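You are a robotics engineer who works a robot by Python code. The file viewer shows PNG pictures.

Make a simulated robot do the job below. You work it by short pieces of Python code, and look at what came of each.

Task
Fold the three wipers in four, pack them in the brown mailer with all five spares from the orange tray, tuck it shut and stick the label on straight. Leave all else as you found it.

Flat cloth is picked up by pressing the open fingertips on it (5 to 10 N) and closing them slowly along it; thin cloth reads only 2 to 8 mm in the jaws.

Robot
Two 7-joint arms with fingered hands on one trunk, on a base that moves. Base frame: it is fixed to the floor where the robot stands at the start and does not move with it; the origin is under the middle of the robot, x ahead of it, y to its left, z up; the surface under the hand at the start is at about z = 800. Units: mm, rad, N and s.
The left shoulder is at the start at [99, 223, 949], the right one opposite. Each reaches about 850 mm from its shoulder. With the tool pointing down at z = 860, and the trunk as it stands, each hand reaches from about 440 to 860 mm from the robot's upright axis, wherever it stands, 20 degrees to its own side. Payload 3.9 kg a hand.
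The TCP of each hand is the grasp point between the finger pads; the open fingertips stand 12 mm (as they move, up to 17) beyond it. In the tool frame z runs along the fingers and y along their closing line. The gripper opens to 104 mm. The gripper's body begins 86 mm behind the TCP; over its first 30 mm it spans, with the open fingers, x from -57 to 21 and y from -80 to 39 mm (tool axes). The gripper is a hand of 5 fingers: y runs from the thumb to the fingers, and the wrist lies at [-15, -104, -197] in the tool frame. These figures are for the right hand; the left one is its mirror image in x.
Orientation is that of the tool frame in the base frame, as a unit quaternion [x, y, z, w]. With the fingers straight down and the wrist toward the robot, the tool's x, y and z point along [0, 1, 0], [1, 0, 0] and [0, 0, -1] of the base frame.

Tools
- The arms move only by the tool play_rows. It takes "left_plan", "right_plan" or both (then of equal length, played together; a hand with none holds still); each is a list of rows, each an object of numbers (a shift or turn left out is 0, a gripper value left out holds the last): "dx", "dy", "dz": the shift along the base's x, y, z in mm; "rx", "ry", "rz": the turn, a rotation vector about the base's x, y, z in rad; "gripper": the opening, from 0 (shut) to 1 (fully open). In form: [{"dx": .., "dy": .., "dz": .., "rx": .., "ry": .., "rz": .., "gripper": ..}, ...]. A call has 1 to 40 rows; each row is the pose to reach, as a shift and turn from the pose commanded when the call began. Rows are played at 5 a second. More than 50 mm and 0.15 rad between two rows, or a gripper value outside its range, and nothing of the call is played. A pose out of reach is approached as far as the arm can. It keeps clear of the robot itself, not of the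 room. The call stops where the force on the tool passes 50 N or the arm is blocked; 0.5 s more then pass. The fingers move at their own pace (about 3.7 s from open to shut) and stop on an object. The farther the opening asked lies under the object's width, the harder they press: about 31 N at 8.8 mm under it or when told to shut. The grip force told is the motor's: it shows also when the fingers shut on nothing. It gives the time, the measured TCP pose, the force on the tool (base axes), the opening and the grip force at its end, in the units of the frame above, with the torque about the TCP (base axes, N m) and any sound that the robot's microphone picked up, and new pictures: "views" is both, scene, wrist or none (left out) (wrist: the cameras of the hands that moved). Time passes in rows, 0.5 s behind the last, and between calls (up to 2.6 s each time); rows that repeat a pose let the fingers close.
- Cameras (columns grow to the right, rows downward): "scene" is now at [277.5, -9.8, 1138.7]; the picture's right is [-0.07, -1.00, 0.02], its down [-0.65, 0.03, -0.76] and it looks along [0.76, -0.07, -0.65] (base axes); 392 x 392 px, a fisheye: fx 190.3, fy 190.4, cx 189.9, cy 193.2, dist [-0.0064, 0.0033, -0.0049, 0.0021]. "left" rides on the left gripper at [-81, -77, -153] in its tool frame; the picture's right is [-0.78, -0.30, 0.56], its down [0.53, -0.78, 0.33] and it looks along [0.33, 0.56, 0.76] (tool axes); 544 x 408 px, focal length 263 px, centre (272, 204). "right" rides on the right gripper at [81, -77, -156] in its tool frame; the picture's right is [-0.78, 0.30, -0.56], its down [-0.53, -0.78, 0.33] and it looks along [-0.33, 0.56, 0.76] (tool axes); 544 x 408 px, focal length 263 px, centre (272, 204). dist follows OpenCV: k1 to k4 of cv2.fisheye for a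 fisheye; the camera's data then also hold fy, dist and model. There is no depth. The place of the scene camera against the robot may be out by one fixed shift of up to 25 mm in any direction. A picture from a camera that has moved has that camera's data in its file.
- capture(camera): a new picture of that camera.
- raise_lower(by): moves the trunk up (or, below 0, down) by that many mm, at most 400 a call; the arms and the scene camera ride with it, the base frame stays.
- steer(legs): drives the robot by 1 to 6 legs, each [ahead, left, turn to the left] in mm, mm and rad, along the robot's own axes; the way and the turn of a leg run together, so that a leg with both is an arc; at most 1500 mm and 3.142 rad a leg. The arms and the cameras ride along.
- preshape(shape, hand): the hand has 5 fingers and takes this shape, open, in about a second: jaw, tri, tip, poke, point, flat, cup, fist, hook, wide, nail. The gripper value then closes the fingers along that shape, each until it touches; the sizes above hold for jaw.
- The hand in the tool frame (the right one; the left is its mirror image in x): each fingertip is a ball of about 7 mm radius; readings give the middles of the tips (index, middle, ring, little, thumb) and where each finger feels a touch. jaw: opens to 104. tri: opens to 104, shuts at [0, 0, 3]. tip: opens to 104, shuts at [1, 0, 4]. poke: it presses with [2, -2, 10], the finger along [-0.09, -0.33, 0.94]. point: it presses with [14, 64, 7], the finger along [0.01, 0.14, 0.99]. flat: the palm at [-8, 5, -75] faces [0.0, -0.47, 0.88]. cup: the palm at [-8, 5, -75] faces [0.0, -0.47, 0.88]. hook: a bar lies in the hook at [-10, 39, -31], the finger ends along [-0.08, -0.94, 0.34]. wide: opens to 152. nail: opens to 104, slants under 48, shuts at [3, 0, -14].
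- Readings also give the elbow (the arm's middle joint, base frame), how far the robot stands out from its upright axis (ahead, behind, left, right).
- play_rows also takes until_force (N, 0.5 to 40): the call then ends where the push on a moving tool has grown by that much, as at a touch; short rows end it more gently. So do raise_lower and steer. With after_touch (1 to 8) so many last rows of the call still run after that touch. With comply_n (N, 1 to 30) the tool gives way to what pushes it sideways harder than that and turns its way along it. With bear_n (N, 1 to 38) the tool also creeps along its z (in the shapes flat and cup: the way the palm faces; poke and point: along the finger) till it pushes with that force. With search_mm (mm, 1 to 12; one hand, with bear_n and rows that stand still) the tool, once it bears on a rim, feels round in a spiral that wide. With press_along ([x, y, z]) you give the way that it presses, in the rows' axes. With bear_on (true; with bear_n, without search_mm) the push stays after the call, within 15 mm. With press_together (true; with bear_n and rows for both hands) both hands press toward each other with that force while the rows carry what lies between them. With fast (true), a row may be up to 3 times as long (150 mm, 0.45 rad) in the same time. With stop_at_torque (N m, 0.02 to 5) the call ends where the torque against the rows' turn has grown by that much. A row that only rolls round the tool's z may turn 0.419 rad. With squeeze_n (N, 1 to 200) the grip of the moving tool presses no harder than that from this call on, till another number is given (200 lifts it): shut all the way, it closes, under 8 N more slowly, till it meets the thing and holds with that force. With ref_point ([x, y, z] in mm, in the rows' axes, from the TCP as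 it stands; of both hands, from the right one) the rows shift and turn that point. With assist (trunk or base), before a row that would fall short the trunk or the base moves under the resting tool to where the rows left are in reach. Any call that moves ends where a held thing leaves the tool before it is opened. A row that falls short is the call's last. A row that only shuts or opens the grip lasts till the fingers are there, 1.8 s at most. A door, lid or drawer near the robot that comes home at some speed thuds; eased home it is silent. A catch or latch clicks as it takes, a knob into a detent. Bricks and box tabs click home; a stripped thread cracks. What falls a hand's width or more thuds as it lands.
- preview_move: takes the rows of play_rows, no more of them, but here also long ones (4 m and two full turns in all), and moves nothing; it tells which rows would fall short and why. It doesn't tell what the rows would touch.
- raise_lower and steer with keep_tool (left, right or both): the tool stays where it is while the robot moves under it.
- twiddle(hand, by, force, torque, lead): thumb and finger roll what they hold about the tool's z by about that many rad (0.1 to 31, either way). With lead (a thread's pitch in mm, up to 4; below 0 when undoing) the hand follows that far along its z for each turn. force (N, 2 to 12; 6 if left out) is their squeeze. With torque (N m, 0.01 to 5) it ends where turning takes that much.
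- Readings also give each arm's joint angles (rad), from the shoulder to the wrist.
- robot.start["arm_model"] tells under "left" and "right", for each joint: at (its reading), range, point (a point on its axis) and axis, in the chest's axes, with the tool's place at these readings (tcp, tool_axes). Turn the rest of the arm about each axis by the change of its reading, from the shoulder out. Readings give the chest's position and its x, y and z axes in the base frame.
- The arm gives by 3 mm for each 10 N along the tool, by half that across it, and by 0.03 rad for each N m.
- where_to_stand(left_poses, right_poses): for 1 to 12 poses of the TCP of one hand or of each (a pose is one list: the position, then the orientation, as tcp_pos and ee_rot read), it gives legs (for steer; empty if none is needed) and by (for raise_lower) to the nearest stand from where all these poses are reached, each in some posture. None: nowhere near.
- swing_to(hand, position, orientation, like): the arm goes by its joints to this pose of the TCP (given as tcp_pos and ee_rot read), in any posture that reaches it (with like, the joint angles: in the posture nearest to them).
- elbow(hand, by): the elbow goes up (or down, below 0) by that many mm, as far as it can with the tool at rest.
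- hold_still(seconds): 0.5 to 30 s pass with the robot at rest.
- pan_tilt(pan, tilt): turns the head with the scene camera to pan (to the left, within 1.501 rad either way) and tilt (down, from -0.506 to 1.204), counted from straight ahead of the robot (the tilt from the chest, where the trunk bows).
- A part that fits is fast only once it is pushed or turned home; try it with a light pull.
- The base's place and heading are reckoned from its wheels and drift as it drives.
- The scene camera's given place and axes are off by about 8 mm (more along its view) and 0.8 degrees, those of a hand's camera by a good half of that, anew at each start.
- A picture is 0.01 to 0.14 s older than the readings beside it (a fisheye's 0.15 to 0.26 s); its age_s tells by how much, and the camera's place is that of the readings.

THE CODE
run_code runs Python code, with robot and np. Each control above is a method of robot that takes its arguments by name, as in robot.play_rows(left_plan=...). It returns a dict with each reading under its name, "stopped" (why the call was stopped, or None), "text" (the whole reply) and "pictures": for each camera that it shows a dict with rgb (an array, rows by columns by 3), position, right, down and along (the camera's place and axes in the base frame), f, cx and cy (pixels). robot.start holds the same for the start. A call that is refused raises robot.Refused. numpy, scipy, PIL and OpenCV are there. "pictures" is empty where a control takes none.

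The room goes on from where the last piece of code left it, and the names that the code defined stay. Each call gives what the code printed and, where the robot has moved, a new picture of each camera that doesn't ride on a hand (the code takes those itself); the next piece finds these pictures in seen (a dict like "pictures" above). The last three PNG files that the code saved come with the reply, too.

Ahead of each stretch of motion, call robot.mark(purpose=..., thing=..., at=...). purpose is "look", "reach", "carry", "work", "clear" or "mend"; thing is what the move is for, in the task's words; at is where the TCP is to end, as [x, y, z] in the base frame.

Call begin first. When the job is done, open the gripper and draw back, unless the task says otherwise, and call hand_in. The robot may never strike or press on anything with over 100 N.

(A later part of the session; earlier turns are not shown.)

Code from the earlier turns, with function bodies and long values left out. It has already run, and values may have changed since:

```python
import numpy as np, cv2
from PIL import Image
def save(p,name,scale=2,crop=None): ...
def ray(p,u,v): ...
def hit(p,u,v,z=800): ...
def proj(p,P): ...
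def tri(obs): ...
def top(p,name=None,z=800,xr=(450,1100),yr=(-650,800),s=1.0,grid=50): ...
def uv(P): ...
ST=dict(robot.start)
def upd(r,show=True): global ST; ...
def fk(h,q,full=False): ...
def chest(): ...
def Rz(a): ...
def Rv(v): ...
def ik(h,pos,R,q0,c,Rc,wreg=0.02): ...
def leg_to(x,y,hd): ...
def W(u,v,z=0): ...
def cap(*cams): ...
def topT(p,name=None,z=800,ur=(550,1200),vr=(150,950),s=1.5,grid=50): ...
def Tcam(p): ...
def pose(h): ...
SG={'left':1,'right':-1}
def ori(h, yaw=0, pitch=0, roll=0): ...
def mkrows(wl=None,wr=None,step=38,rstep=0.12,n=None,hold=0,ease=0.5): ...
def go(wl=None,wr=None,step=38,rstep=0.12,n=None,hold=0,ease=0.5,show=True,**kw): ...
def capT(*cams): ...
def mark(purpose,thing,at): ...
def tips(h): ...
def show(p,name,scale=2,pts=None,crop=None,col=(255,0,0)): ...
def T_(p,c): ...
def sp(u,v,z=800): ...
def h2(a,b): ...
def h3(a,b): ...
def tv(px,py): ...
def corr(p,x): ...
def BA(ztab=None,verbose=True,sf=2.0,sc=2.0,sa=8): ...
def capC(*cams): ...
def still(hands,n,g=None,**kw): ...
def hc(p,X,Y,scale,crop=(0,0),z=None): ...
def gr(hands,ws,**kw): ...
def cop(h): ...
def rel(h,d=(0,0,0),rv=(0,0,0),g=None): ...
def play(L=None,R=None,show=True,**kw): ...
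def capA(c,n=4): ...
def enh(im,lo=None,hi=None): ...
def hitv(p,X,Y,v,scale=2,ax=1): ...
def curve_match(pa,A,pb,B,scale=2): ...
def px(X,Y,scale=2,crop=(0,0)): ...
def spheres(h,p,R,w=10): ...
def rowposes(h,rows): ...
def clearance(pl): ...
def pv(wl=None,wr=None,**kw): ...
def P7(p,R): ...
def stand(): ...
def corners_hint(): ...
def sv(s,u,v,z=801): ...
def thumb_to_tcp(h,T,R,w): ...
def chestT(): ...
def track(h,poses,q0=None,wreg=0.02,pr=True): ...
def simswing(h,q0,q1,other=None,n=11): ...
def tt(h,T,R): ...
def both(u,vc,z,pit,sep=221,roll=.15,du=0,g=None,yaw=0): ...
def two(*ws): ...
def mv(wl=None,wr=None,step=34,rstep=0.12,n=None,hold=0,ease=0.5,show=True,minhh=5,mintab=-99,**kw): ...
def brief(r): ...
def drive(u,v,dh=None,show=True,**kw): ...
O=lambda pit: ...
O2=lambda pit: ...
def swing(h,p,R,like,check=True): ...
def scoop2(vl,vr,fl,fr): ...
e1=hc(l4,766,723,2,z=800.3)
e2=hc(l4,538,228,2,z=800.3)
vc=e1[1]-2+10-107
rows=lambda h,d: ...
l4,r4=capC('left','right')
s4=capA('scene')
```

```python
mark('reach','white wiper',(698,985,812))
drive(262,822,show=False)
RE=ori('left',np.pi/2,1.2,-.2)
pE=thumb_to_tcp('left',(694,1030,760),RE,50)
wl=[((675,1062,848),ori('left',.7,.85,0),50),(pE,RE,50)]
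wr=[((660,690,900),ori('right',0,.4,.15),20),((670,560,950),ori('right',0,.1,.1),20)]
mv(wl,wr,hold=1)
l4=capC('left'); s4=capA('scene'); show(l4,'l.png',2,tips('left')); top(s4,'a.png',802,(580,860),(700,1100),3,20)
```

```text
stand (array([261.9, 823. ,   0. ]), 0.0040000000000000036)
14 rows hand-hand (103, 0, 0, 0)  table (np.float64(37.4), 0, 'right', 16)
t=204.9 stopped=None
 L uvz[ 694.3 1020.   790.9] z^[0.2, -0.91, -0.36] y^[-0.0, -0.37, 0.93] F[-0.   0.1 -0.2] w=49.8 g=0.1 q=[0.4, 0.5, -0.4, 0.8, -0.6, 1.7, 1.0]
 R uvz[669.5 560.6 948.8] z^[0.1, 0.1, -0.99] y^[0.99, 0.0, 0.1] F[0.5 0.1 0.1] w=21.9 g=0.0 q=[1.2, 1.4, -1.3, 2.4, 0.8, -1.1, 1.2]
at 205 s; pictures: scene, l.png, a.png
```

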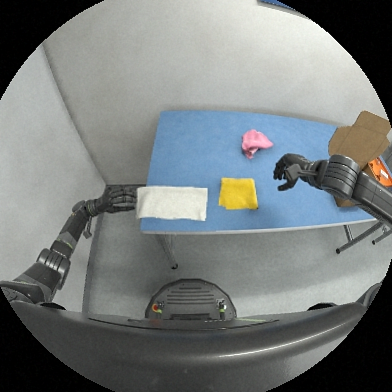

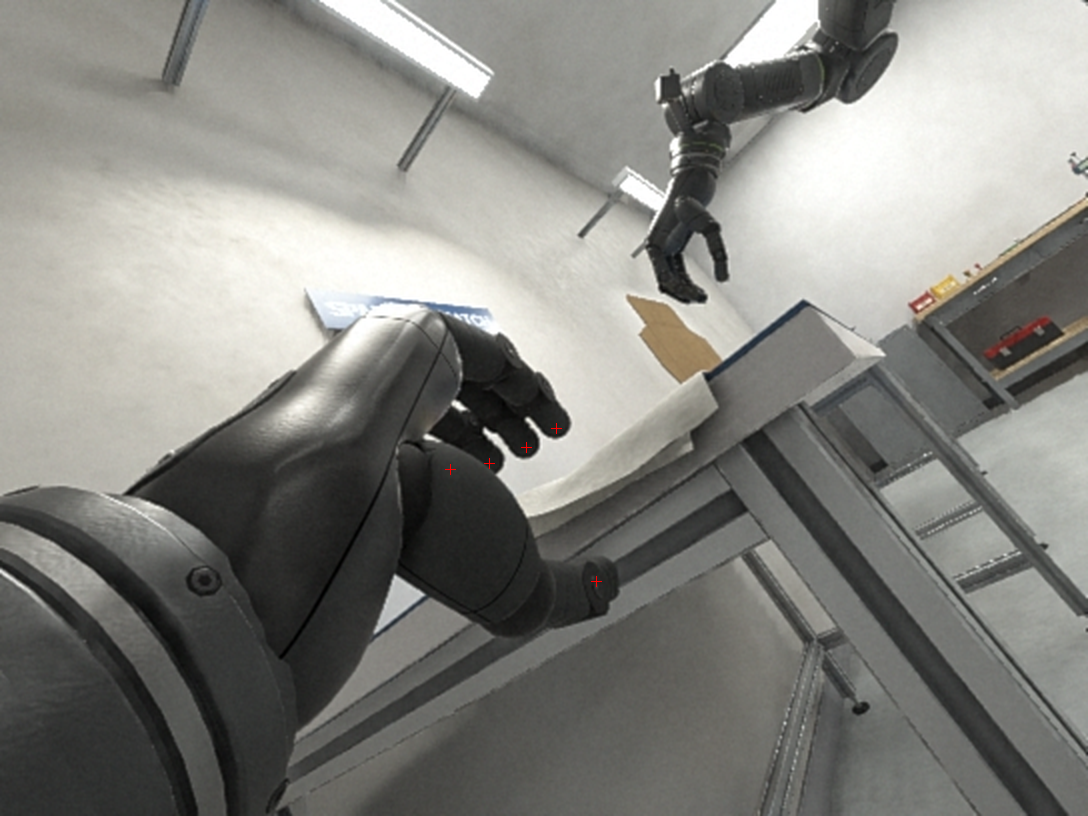

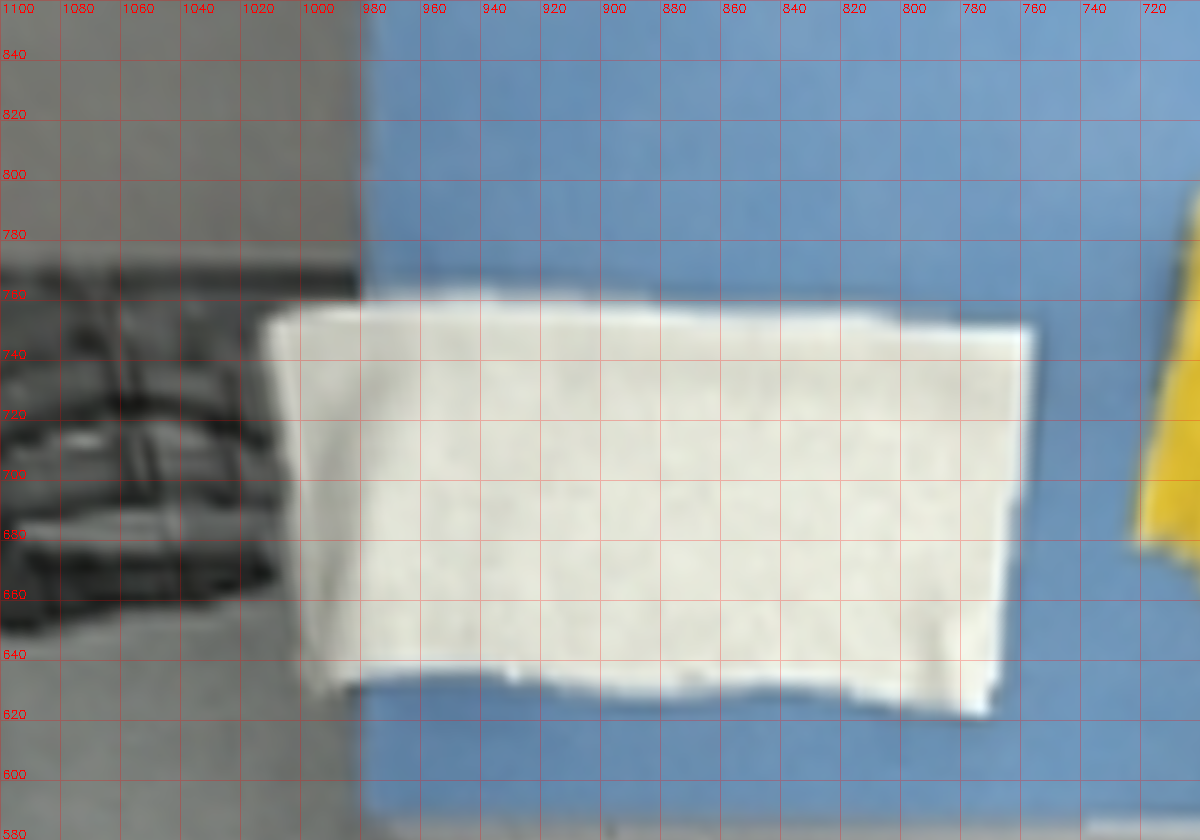

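```python
print(hitv(l4,805,300,589,ax=0),hitv(l4,610,490,1004))
mv([(tt('left',T,RE),RE) for T in[(696,1004,762),(698,992,766),(698,991.5,778),(698,993,789)]],None,step=10,show=False)
mark('work','white wiper',(691,790,828))
r=play([rel('left',(0,0.3*i,-1.0*i),g=0) for i in range(1,11)]); print(ST['left_fingertips'])
l5=capC('left'); show(l5,'a.png',5,None,(220,160,400,330))
O=lambda pit,dy=0:ori('left',np.pi/2+dy,pit,-.2)
wl=[((697,965,856),O(.75)),((696,925,897),O(.35,.02)),((695,880,912),O(.1,.04)),((693,828,885),O(-.15,.06)),((691,798,845),O(-.3,.08)),((691,791,830),O(-.3,.08))]
pl=pv(wl,None,step=20)
```

```text
[589.  922.1 809.2] [ 684.1 1004.   784.7]
t=210.1 stopped=None
 L uvz[696.9 987.8 811.3] z^[0.2, -0.91, -0.35] y^[-0.0, -0.36, 0.93] F[ 0.2  0.3 -0.3] w=0.0 g=26.5 q=[0.4, 0.5, -0.4, 1.0, -0.6, 1.5, 1.1]
 R uvz[669.7 560.2 949.1] z^[0.1, 0.1, -0.99] y^[0.99, 0.0, 0.1] F[ 0.4  0.1 -0.2] w=21.9 g=0.0 q=[1.2, 1.4, -1.3, 2.4, 0.8, -1.1, 1.2]
[[-6.5, 5.7, 4.9], [11.2, 1.4, 5.0], [28.2, 0.2, -0.7], [42.7, 3.7, -11.9], [-0.3, -9.1, 4.7]]
18 rows: every row is in reach || hand-hand (157, 17, 3, 0)  table (np.float64(15.3), 17, 'left', 12)
at 211 s; pictures: scene, a.png
```

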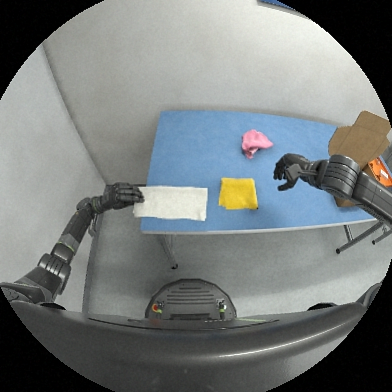

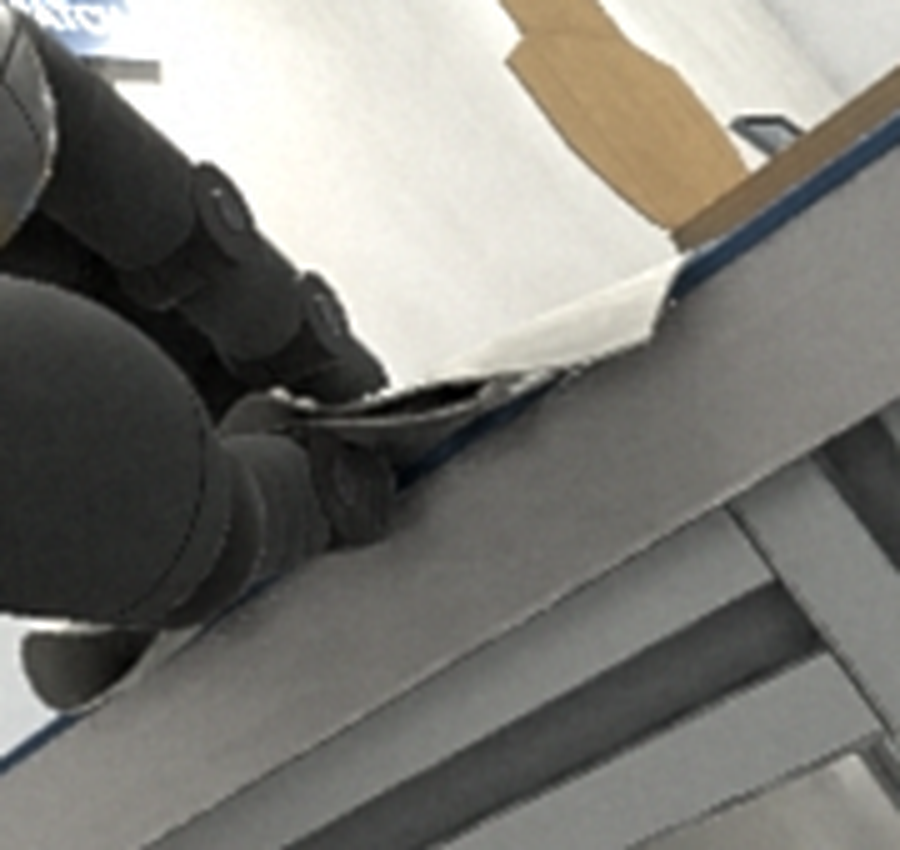

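```python
mv(wl,None,step=20,hold=1)
l4=capC('left'); r4=capC('right'); s4=capA('scene'); show(l4,'l.png',2); show(r4,'r.png',2); top(s4,'a.png',806,(580,860),(640,1040),3,20)
```

```text
19 rows hand-hand (157, 17, 3, 0)  table (np.float64(15.3), 17, 'left', 12)
t=215.6 stopped=None
 L uvz[690.6 791.  829.5] z^[0.22, 0.27, -0.94] y^[-0.07, -0.95, -0.29] F[-0.1  0.7  0.6] w=0.0 g=30.9 q=[1.1, 0.3, -1.3, 1.6, -2.1, 1.3, 2.7]
 R uvz[670.3 559.7 948.7] z^[0.1, 0.1, -0.99] y^[0.99, 0.0, 0.1] F[0.4 0.1 0. ] w=21.9 g=0.0 q=[1.2, 1.4, -1.3, 2.4, 0.8, -1.1, 1.2]
at 216 s; pictures: scene, l.png, r.png, a.png
```

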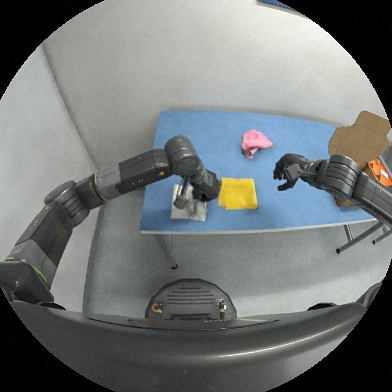

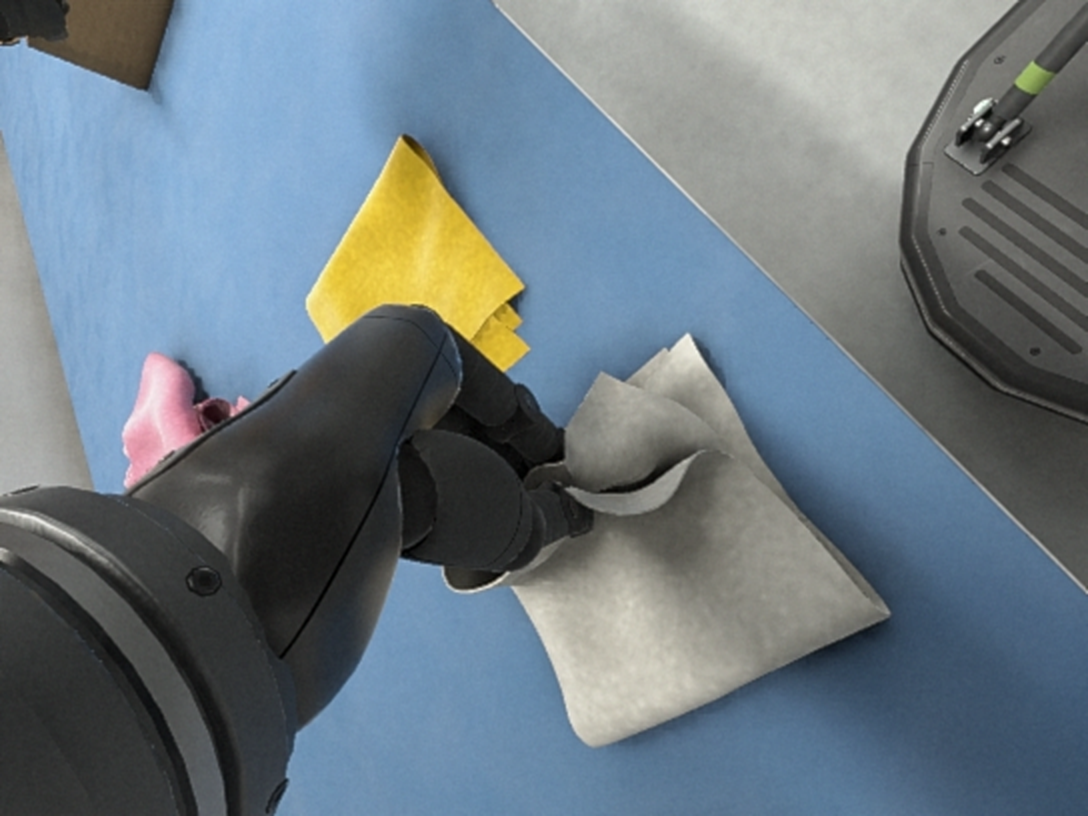

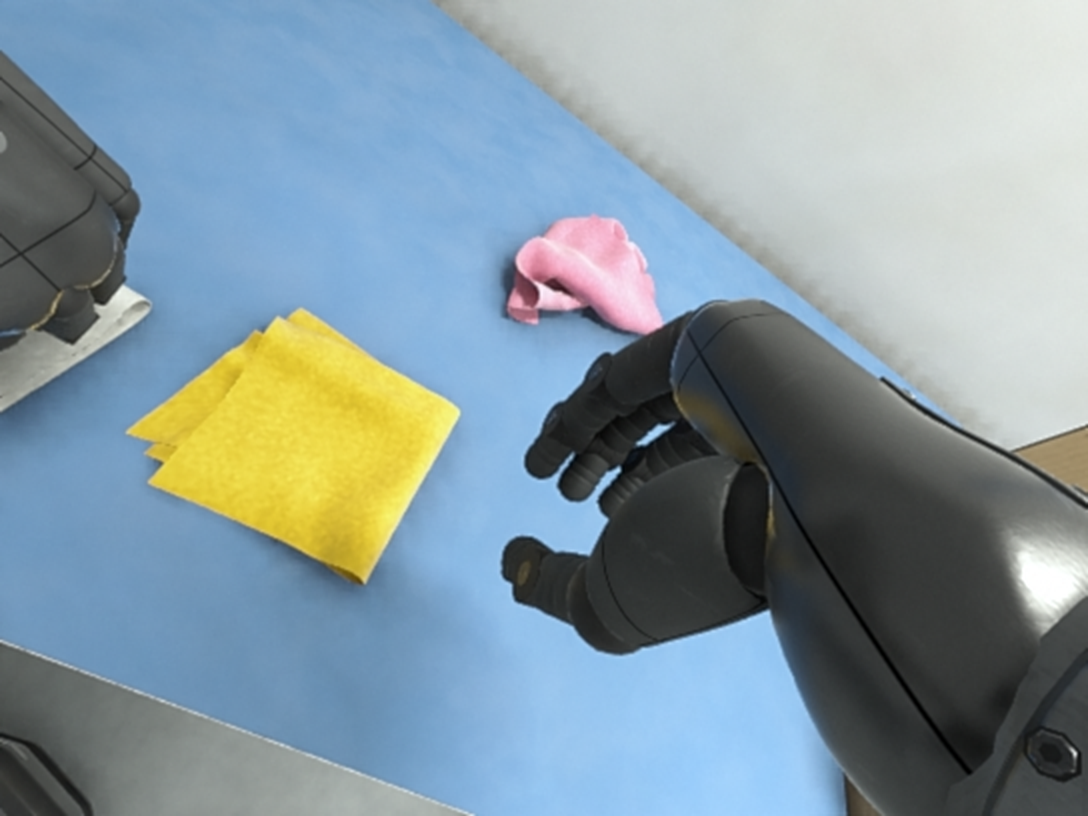

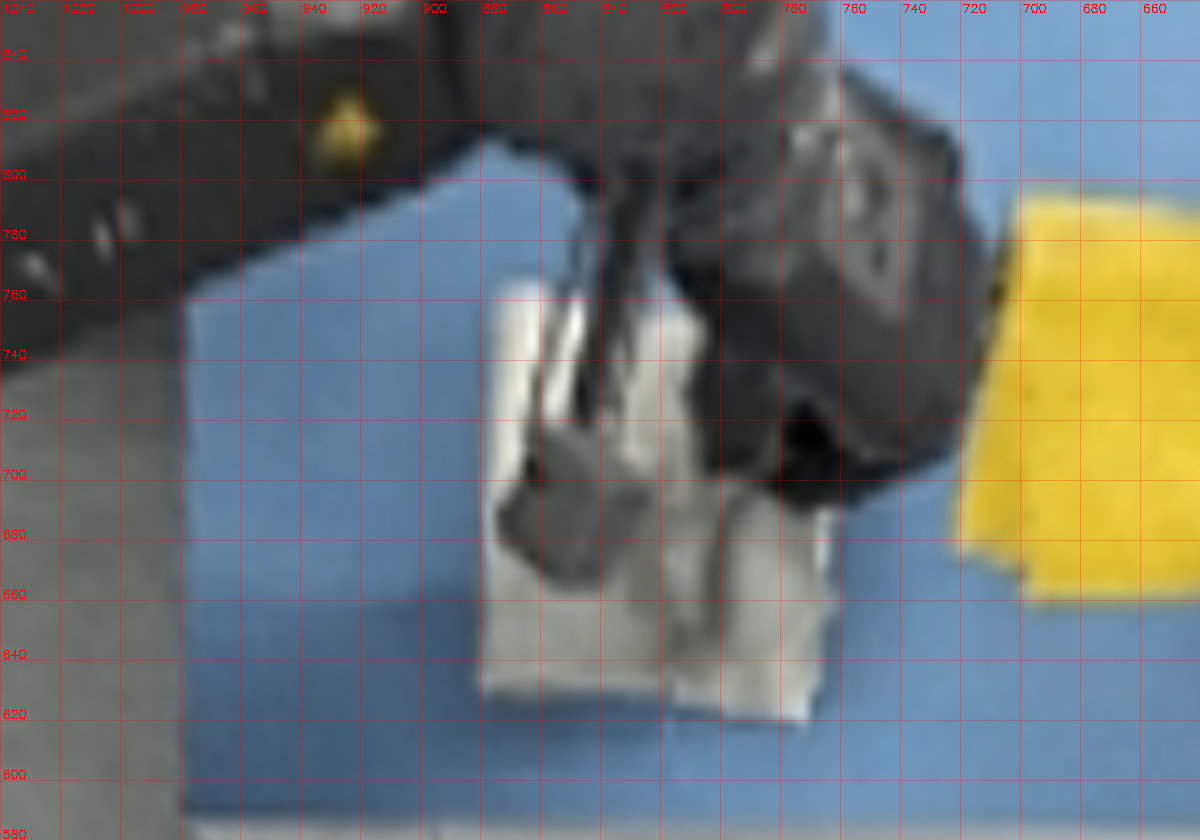

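```python
play([rel('left',(0,0,2),g=22)]+[rel('left',d,g=22) for d in((-2,-8,1),(-6,-18,-1),(-11,-28,-2),(-16,-38,0),(-20,-46,10),(-22,-50,28))])
l4=capC('left'); r4=capC('right'); show(l4,'l.png',3,None,(220,120,520,408))
```

```text
t=217.4 stopped=None
 L uvz[668.2 740.3 858.4] z^[0.22, 0.27, -0.94] y^[-0.07, -0.95, -0.29] F[-0.2  0.9  0. ] w=22.4 g=0.1 q=[1.1, 0.1, -1.3, 1.6, -2.1, 1.4, 2.8]
 R uvz[670.2 559.6 948.7] z^[0.1, 0.1, -0.99] y^[0.99, 0.0, 0.1] F[0.4 0.1 0. ] w=21.9 g=0.1 q=[1.2, 1.4, -1.3, 2.4, 0.8, -1.1, 1.2]
at 217 s; pictures: scene, l.png
```

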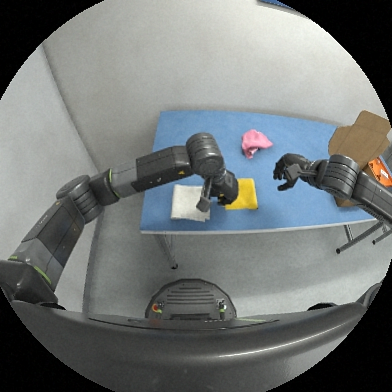

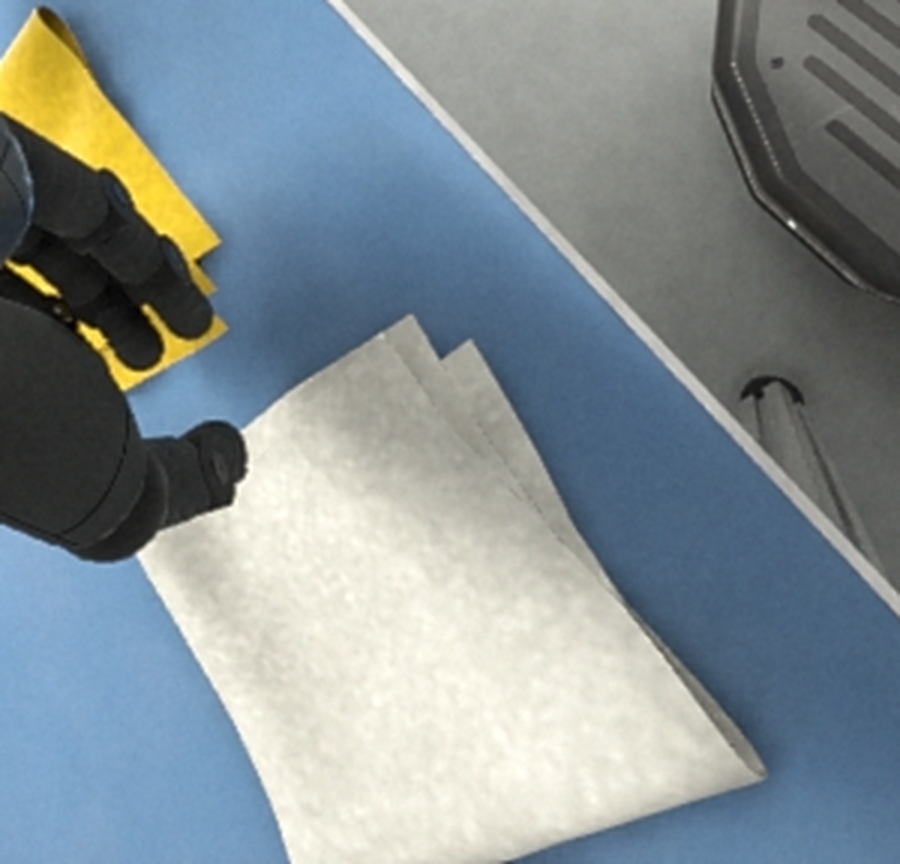

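```python
for nm,(X,Y) in dict(top=(385,332),third=(412,314),bottom=(471,340)).items(): print(nm,hc(l4,X,Y,3,(220,120),804))
mark('reach','pink wiper',(900,590,830))
mv([((700,800,915),ori('left',1.35,.15,-.05))],None,show=False)
swing('left',(750,930,950),ori('left',.5,.2,.1),[0.9,0.8,-1.0,2.1,0.3,-1.1,1.1])
mv(None,[((745,680,935),ori('right',.25,.15,.05))],show=False)
drive(345,640,dh=0,show=False); print(pose('left')[0],pose('right')[0])
l4=capA('left'); r4=capA('right'); s4=capA('scene')
def zoom(p,P,name=None,half=90,size=800,pts=None):
    c=proj(p,np.array(P,float)); hw=half*p['f']/((np.array(P)-p['position'])@p['along']) if p.get('model')!='fisheye' else half*p['f']/np.linalg.norm(np.array(P)-p['position'])
    hw=int(np.ceil(hw)); x0,y0=int(round(c[0]))-hw,int(round(c[1]))-hw; sc=size/(2*hw); p['zoom']=(sc,(x0,y0))
    return show(p,name,sc,pts,(x0,y0,x0+2*hw,y0+2*hw))[:size-1,:size-1]
def zp(p,X,Y): return (p,*px(X,Y,*p['zoom']))
Pk=(985,530,820)
zoom(l4,Pk,'l.png',120,1000); zoom(r4,Pk,'r.png',120,1000); zoom(s4,Pk,'a.png',130,900)
```

```text
top [633.8 754.6 804. ]
third [624.3 755.4 804. ]
bottom [616.3 770.5 804. ]
swing low 901 hh 111 [ 1.1  0.8 -1.1  2.   0.9 -1.   0.7]
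t=223.0 stopped=None
 L uvz[749.4 930.5 949.5] z^[0.13, -0.18, -0.97] y^[0.86, -0.47, 0.2] F[-0.   0.3  0.2] w=22.4 g=0.0 q=[1.1, 0.8, -1.1, 2.0, 0.9, -1.0, 0.7]
 R uvz[670.  560.  948.9] z^[0.1, 0.1, -0.99] y^[0.99, 0.0, 0.1] F[ 0.4 -0.  -0.1] w=21.9 g=0.0 q=[1.2, 1.4, -1.3, 2.4, 0.8, -1.1, 1.2]
stand (array([343. , 637.8,   0. ]), 0.0040000000000000036)
[833.7 747.  950. ] [827.4 496.3 935.1]
at 227 s; pictures: scene, l.png, r.png, a.png
```

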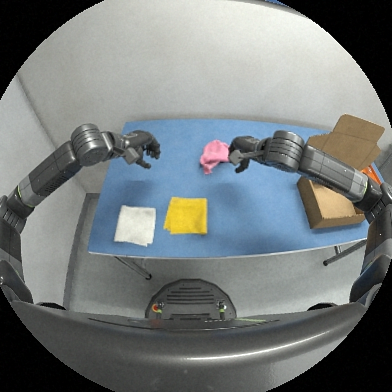

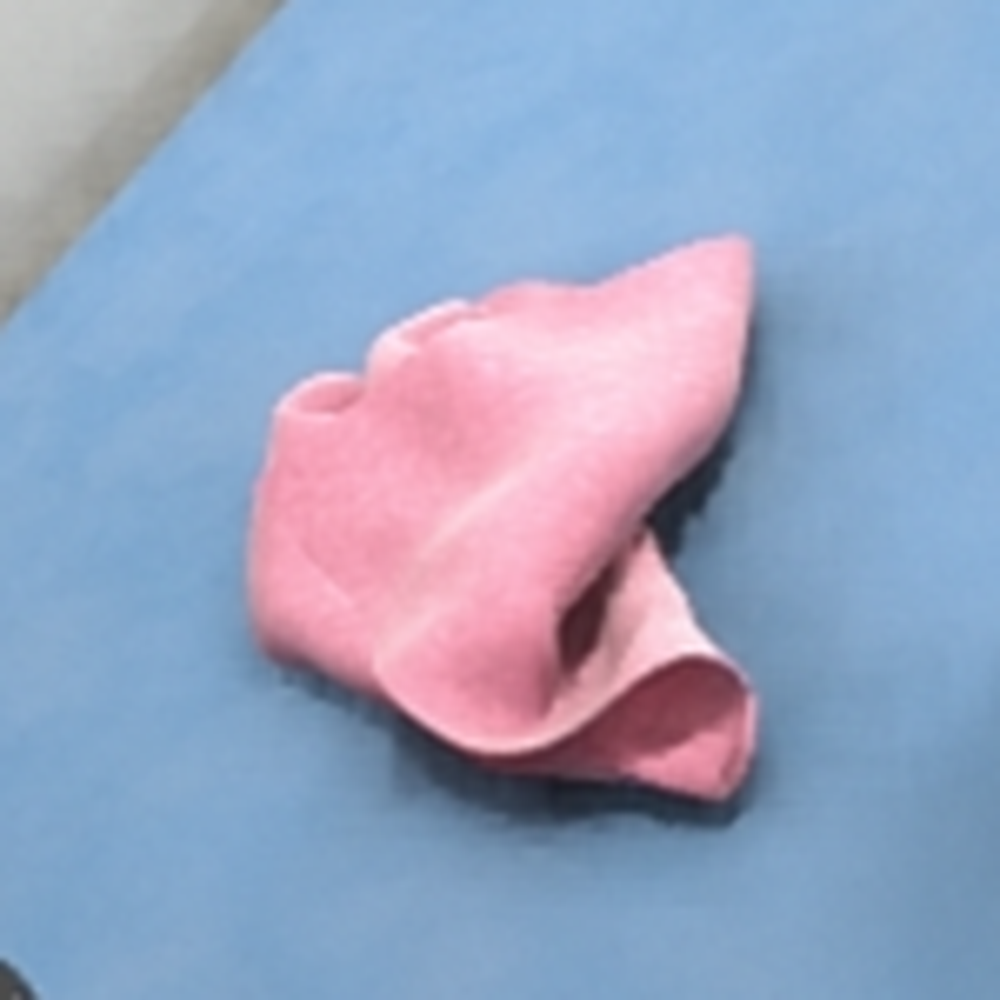

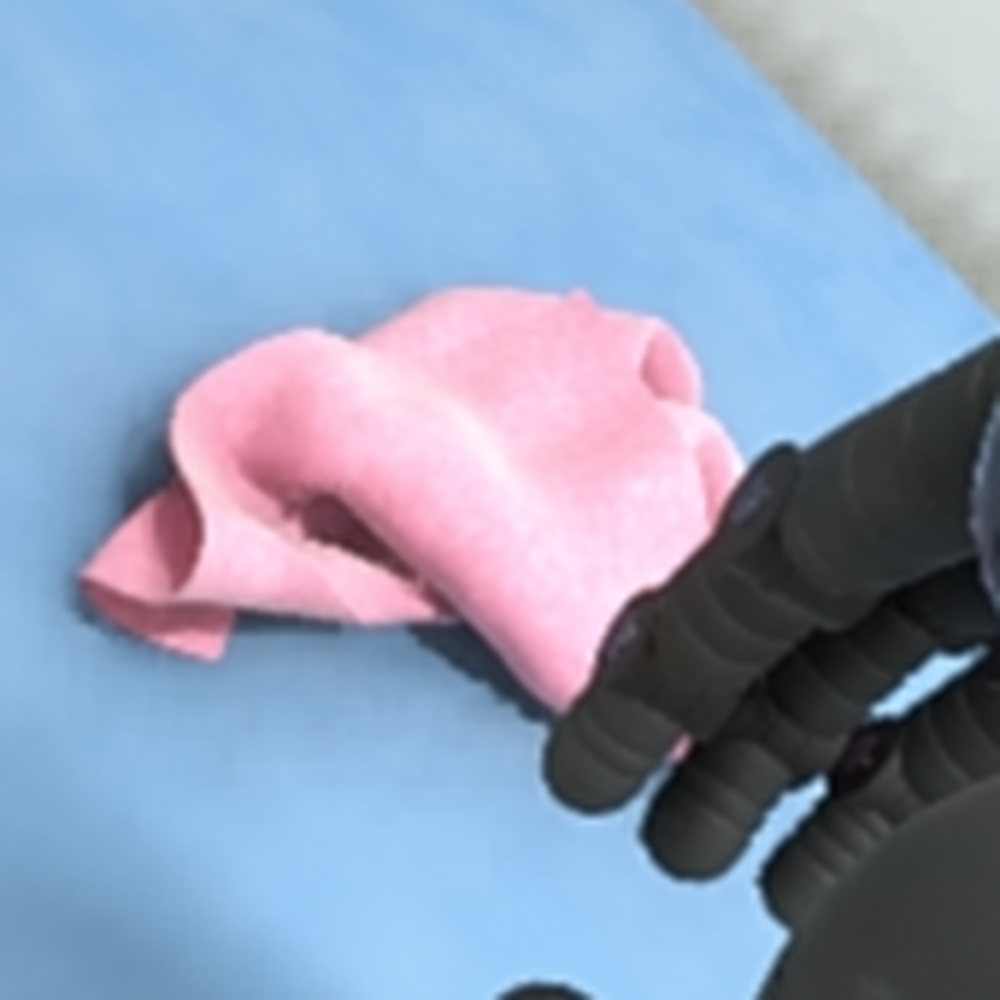

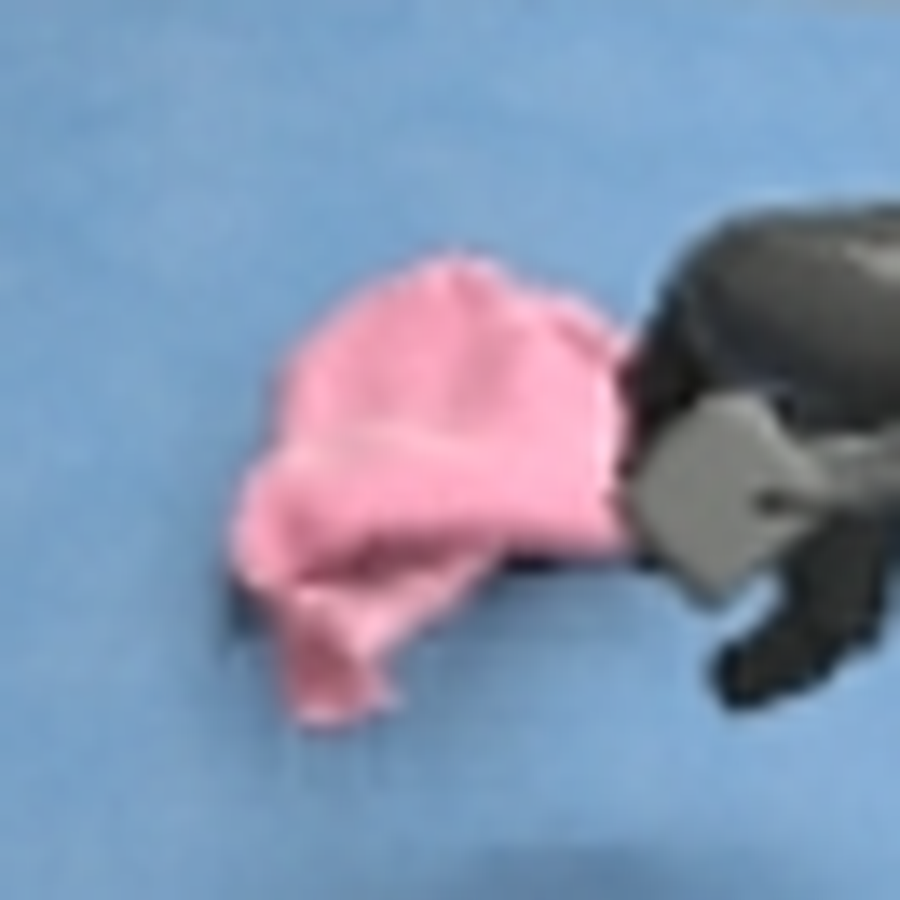

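```python
def cm(pa,A,pb,B):
    B=np.array(B,float); Bd=np.concatenate([np.linspace(B[i],B[i+1],25) for i in range(len(B)-1)]); out=[]
    for a in A:
        ts=[tri([zp(pa,*a),zp(pb,*b)]) for b in Bd]; e=np.array([t[1][0] for t in ts])
        idx=[i for i in range(len(e)) if e[i]<1.2 and e[i]<=e[max(i-1,0)] and e[i]<=e[min(i+1,len(e)-1)]]
        print(a,[(Bd[i].round().tolist(),ts[i][0].round().tolist()) for i in idx])
print('A',tri([zp(l4,290,545),zp(r4,580,293)]))
print('V',tri([zp(l4,722,797),zp(r4,80,580)]))
print('B',hit(r4,*zp(r4,220,660)[1:],802),hit(r4,*zp(r4,220,660)[1:],808),tri([zp(r4,220,660),zp(s4,395,705)]))
cm(l4,[(375,665),(410,715),(480,752),(540,742),(600,705),(660,663),(710,657),(750,695)],r4,[(350,338),(300,328),(240,352),(185,392),(173,430),(182,475),(203,525),(196,570),(175,598),(130,595),(80,580)])
def enh2(im,k=3,s=12):
    g=im.astype(np.float32); b=cv2.GaussianBlur(g,(0,0),s); return np.clip(b*0.85+(g-b)*k,0,255).astype(np.uint8)
l4=capA('left',8); r4=capA('right',8)
Image.fromarray(enh2(zoom(l4,Pk,None,120,1000),4,25)).save('l.png'); Image.fromarray(enh2(zoom(r4,Pk,None,120,1000),4,25)).save('r.png')
```

```text
A (array([1044.7,  552.4,  825.4]), [8.69401661713797, 8.692980289518774])
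V (array([893.4, 582.5, 811.4]), [0.7545199552197226, 0.752795356664691])
B [908.8 552.1 802. ] [904.7 552.  808. ] (array([904.9, 551.8, 804.9]), [1.6037270707686935, 1.6041041782519654])
(375, 665) [([327.0, 333.0], [978.0, 586.0, 827.0])]
(410, 715) [([255.0, 346.0], [961.0, 594.0, 825.0])]
(480, 752) [([187.0, 390.0], [940.0, 596.0, 823.0]), ([185.0, 392.0], [940.0, 596.0, 823.0])]
(540, 742) [([173.0, 430.0], [927.0, 591.0, 826.0]), ([173.0, 432.0], [927.0, 591.0, 825.0])]
(600, 705) [([181.0, 471.0], [915.0, 583.0, 832.0]), ([182.0, 475.0], [916.0, 582.0, 831.0])]
(660, 663) [([200.0, 517.0], [906.0, 573.0, 838.0]), ([203.0, 525.0], [907.0, 572.0, 835.0])]
(710, 657) [([197.0, 562.0], [899.0, 567.0, 835.0]), ([196.0, 570.0], [899.0, 567.0, 834.0])]
(750, 695) [([149.0, 596.0], [890.0, 569.0, 829.0]), ([130.0, 595.0], [887.0, 572.0, 832.0])]
at 227 s; pictures: l.png, r.png
```

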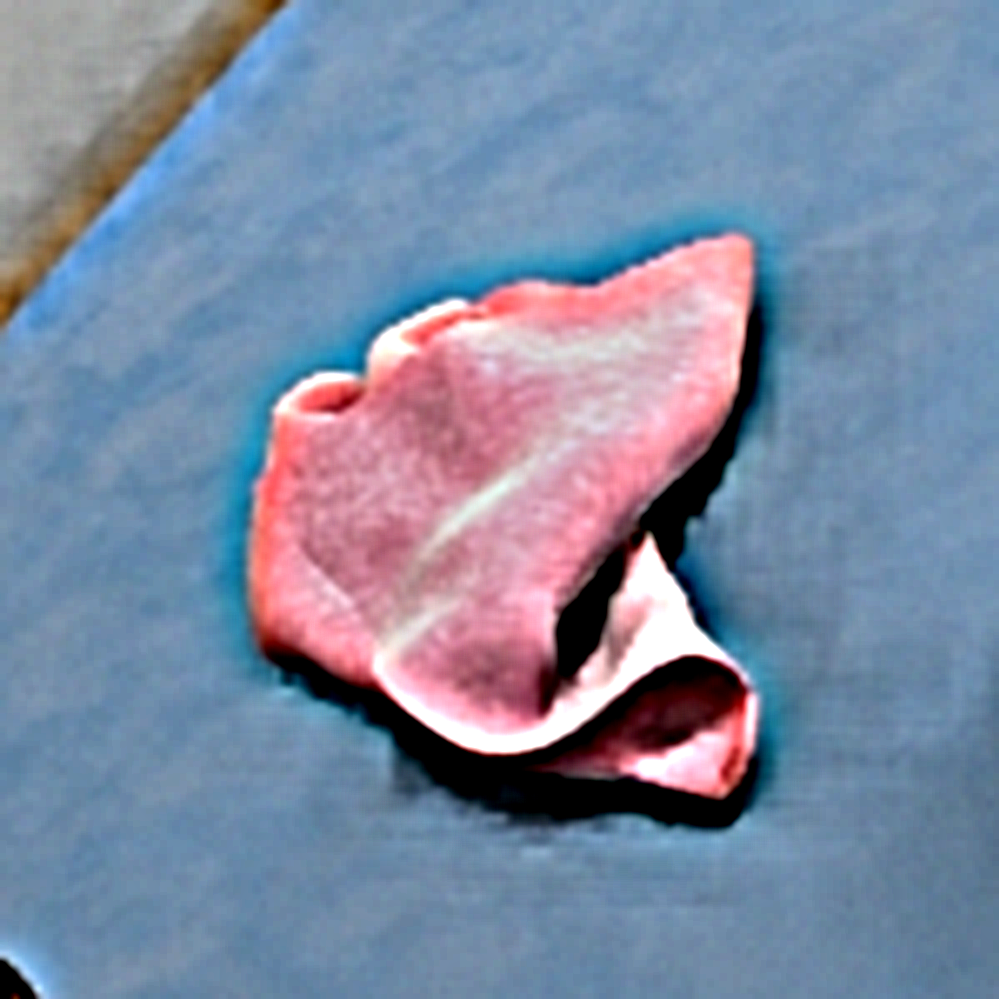

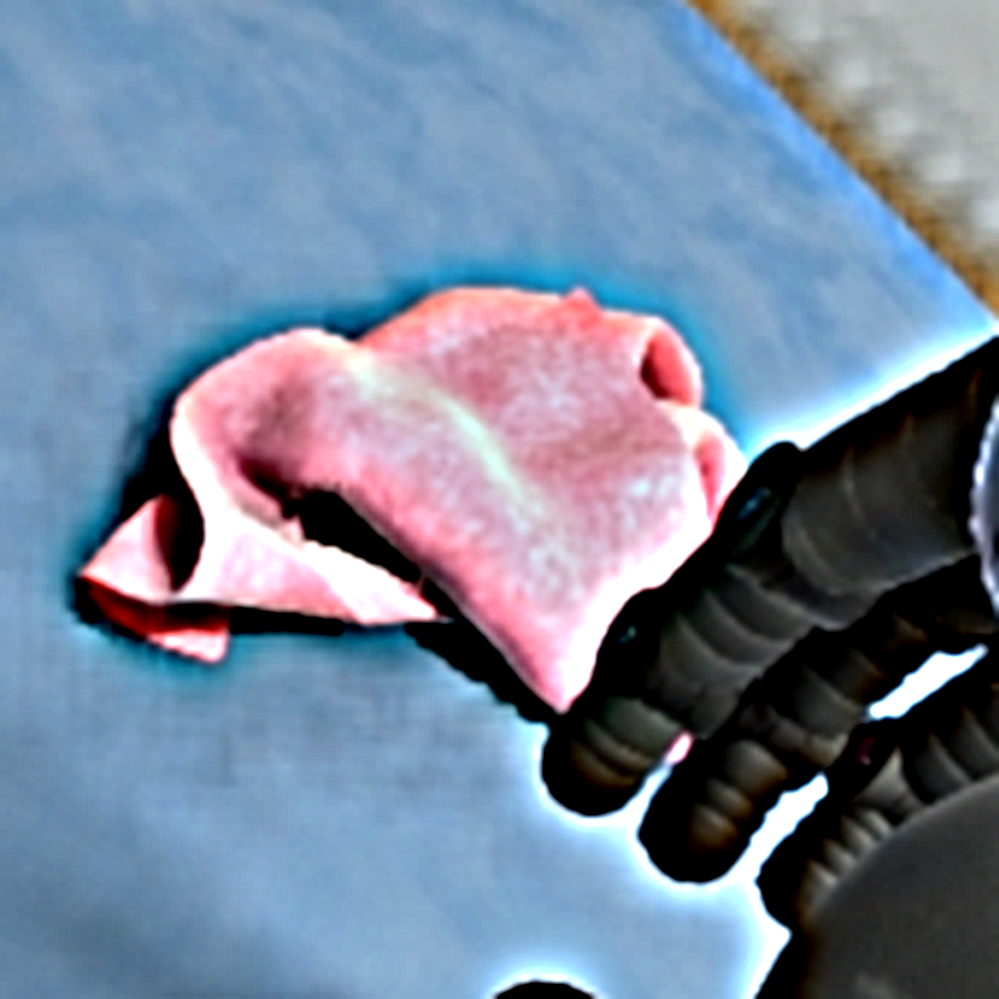

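```python
print(tri([zp(l4,645,532),zp(r4,445,615)]))
mark('reach','pink wiper',(910,561,826))
r=upd(robot.preshape(shape='tip',hand='right'),False); print(ST['right_fingertips'],ST['right_grip_width'])
OP=ori('right',.8,0,0)
mv(None,[((885,540,905),ori('right',.6,.05,0),32),((909,561,862),OP,32)],step=14,hold=3)
print(ST['right_fingertips'])
l4=capA('left'); r4=capA('right'); Pk=(925,560,825)
tg=tips('right')[[0,4]]-[0,0,36]
zoom(l4,Pk,'l.png',90,900,tg); zoom(r4,Pk,'r.png',90,900,tg)
```

```text
(array([953.4, 522.3, 810.6]), [0.25155902773586464, 0.2466010072097542])
[[0.7, 57.7, 3.8], [-8.6, -4.5, -42.2], [-25.7, -8.5, -52.2], [-35.9, -9.3, -59.1], [-0.1, -58.8, 2.1]] 94.4
14 rows hand-hand (141, 3, 0, 0)  table (np.float64(49.8), 13, 'right', 16)
t=231.2 stopped=None
 L uvz[833.2 748.4 950.1] z^[0.12, -0.18, -0.98] y^[0.86, -0.47, 0.2] F[0.2 0.2 0.1] w=22.4 g=0.1 q=[1.1, 0.8, -1.1, 2.0, 0.9, -1.0, 0.7]
 R uvz[909.4 561.4 861.7] z^[0.0, 0.0, -1.0] y^[0.7, 0.72, 0.0] F[-0.1 -0.1 -0.1] w=31.6 g=0.0 q=[1.3, 0.6, -1.4, 1.5, 1.2, -0.8, 0.1]
  > left_mean force: [0.1, 0.29, 0.01]
  > right_mean force: [0.14, 0.09, -0.17]
[[0.7, 23.0, 4.2], [-8.7, -3.7, -47.3], [-25.2, -6.8, -55.5], [-37.4, -8.3, -62.1], [0.1, -24.2, 3.2]]
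at 231 s; pictures: scene, l.png, r.png
```

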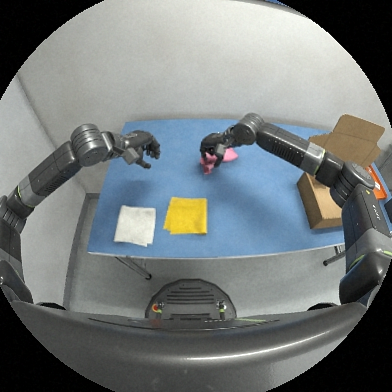

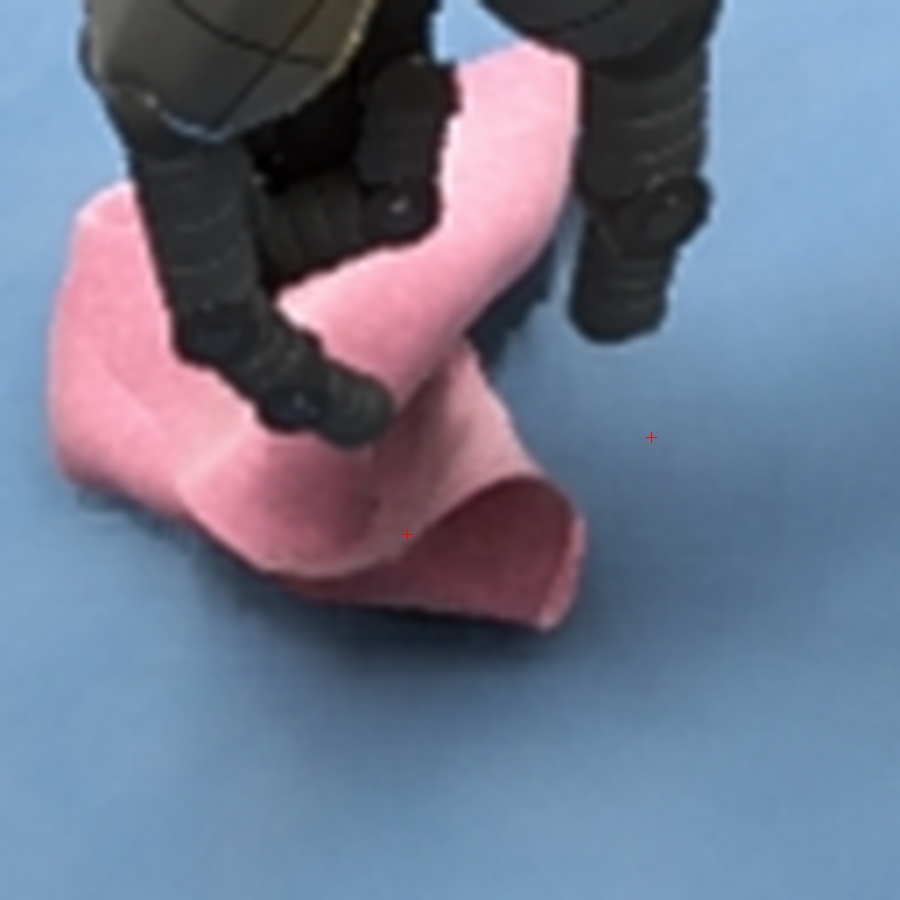

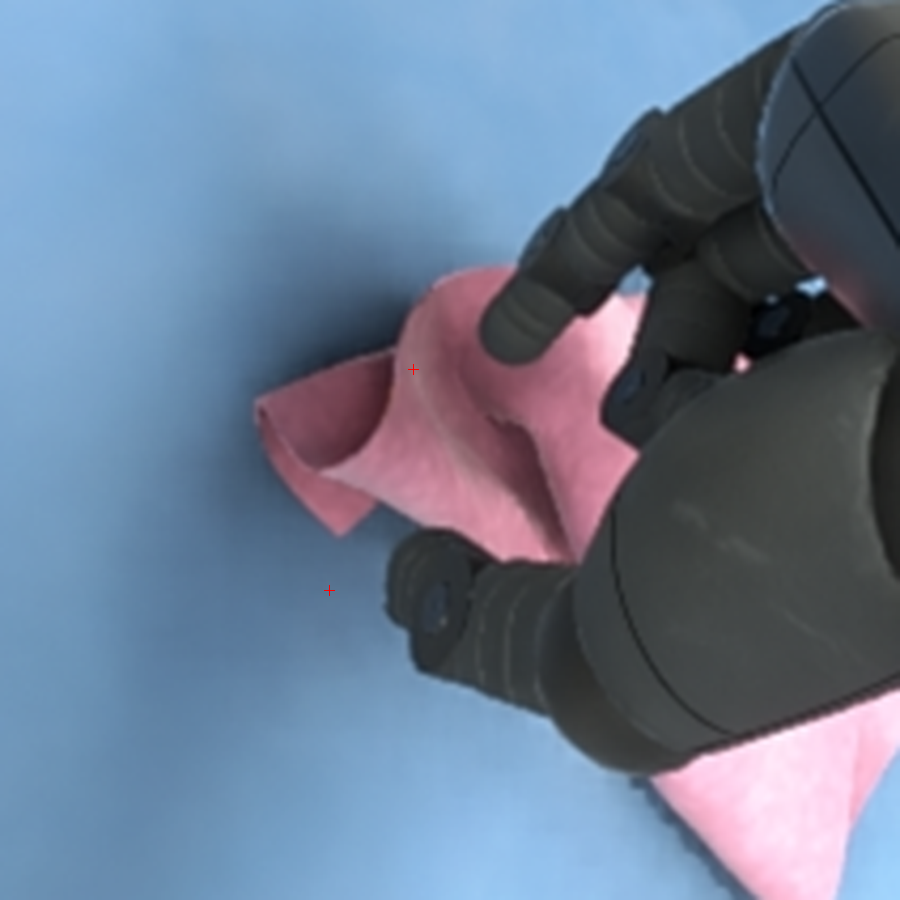

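```python
import inspect
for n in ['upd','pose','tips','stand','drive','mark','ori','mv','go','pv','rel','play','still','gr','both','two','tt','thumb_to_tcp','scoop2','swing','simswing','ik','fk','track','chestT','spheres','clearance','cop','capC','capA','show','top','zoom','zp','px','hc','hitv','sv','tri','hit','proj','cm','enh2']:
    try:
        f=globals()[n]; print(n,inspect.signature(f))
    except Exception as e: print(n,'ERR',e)
print(pose('right'),pose('left'),stand())
c=capC('scene','left','right')
print(type(c), len(c))
```

```text
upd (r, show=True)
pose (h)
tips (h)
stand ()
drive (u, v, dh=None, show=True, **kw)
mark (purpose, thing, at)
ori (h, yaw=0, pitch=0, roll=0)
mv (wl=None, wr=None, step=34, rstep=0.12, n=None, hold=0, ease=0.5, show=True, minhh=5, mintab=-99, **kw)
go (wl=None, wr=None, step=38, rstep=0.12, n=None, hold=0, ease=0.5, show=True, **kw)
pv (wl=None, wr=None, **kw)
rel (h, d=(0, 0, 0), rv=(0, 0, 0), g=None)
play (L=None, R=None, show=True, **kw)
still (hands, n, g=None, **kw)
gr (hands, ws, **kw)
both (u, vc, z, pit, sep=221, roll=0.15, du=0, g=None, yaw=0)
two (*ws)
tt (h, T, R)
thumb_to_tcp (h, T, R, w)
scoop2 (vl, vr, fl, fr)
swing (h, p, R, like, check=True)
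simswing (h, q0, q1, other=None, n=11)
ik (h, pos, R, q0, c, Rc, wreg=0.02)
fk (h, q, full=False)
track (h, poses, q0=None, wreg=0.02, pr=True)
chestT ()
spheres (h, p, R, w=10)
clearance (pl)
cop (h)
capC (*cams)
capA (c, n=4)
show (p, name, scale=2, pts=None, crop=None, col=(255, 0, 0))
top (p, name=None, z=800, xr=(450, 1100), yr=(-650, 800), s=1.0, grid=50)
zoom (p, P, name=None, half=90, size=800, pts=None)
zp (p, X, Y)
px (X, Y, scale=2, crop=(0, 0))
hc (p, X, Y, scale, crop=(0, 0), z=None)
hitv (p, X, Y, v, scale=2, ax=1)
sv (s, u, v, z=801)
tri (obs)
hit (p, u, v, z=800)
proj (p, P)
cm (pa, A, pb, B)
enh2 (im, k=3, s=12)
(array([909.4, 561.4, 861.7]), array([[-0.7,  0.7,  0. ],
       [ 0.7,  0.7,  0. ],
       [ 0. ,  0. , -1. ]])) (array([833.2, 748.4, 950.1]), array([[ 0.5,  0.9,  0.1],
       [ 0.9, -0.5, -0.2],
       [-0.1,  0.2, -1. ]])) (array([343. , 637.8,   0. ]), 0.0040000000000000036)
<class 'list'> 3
at 231 s; pictures: none, as the robot has not moved
```

```python
s,l,r=c
show(s,'s.png',2); 
tp=tips('right'); print(tp)
show(r,'r.png',2,pts=[tp[0],tp[4],tp[0]+[0,0,-36],tp[4]+[0,0,-36]]); show(l,'l.png',2)
```

```text
[[924.9 578.4 857.5]
 [913.  552.6 909. ]
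 [922.7 538.8 917.2]
 [930.4 529.2 923.8]
 [892.5 544.1 858.5]]
at 231 s; pictures: s.png, r.png, l.png
```

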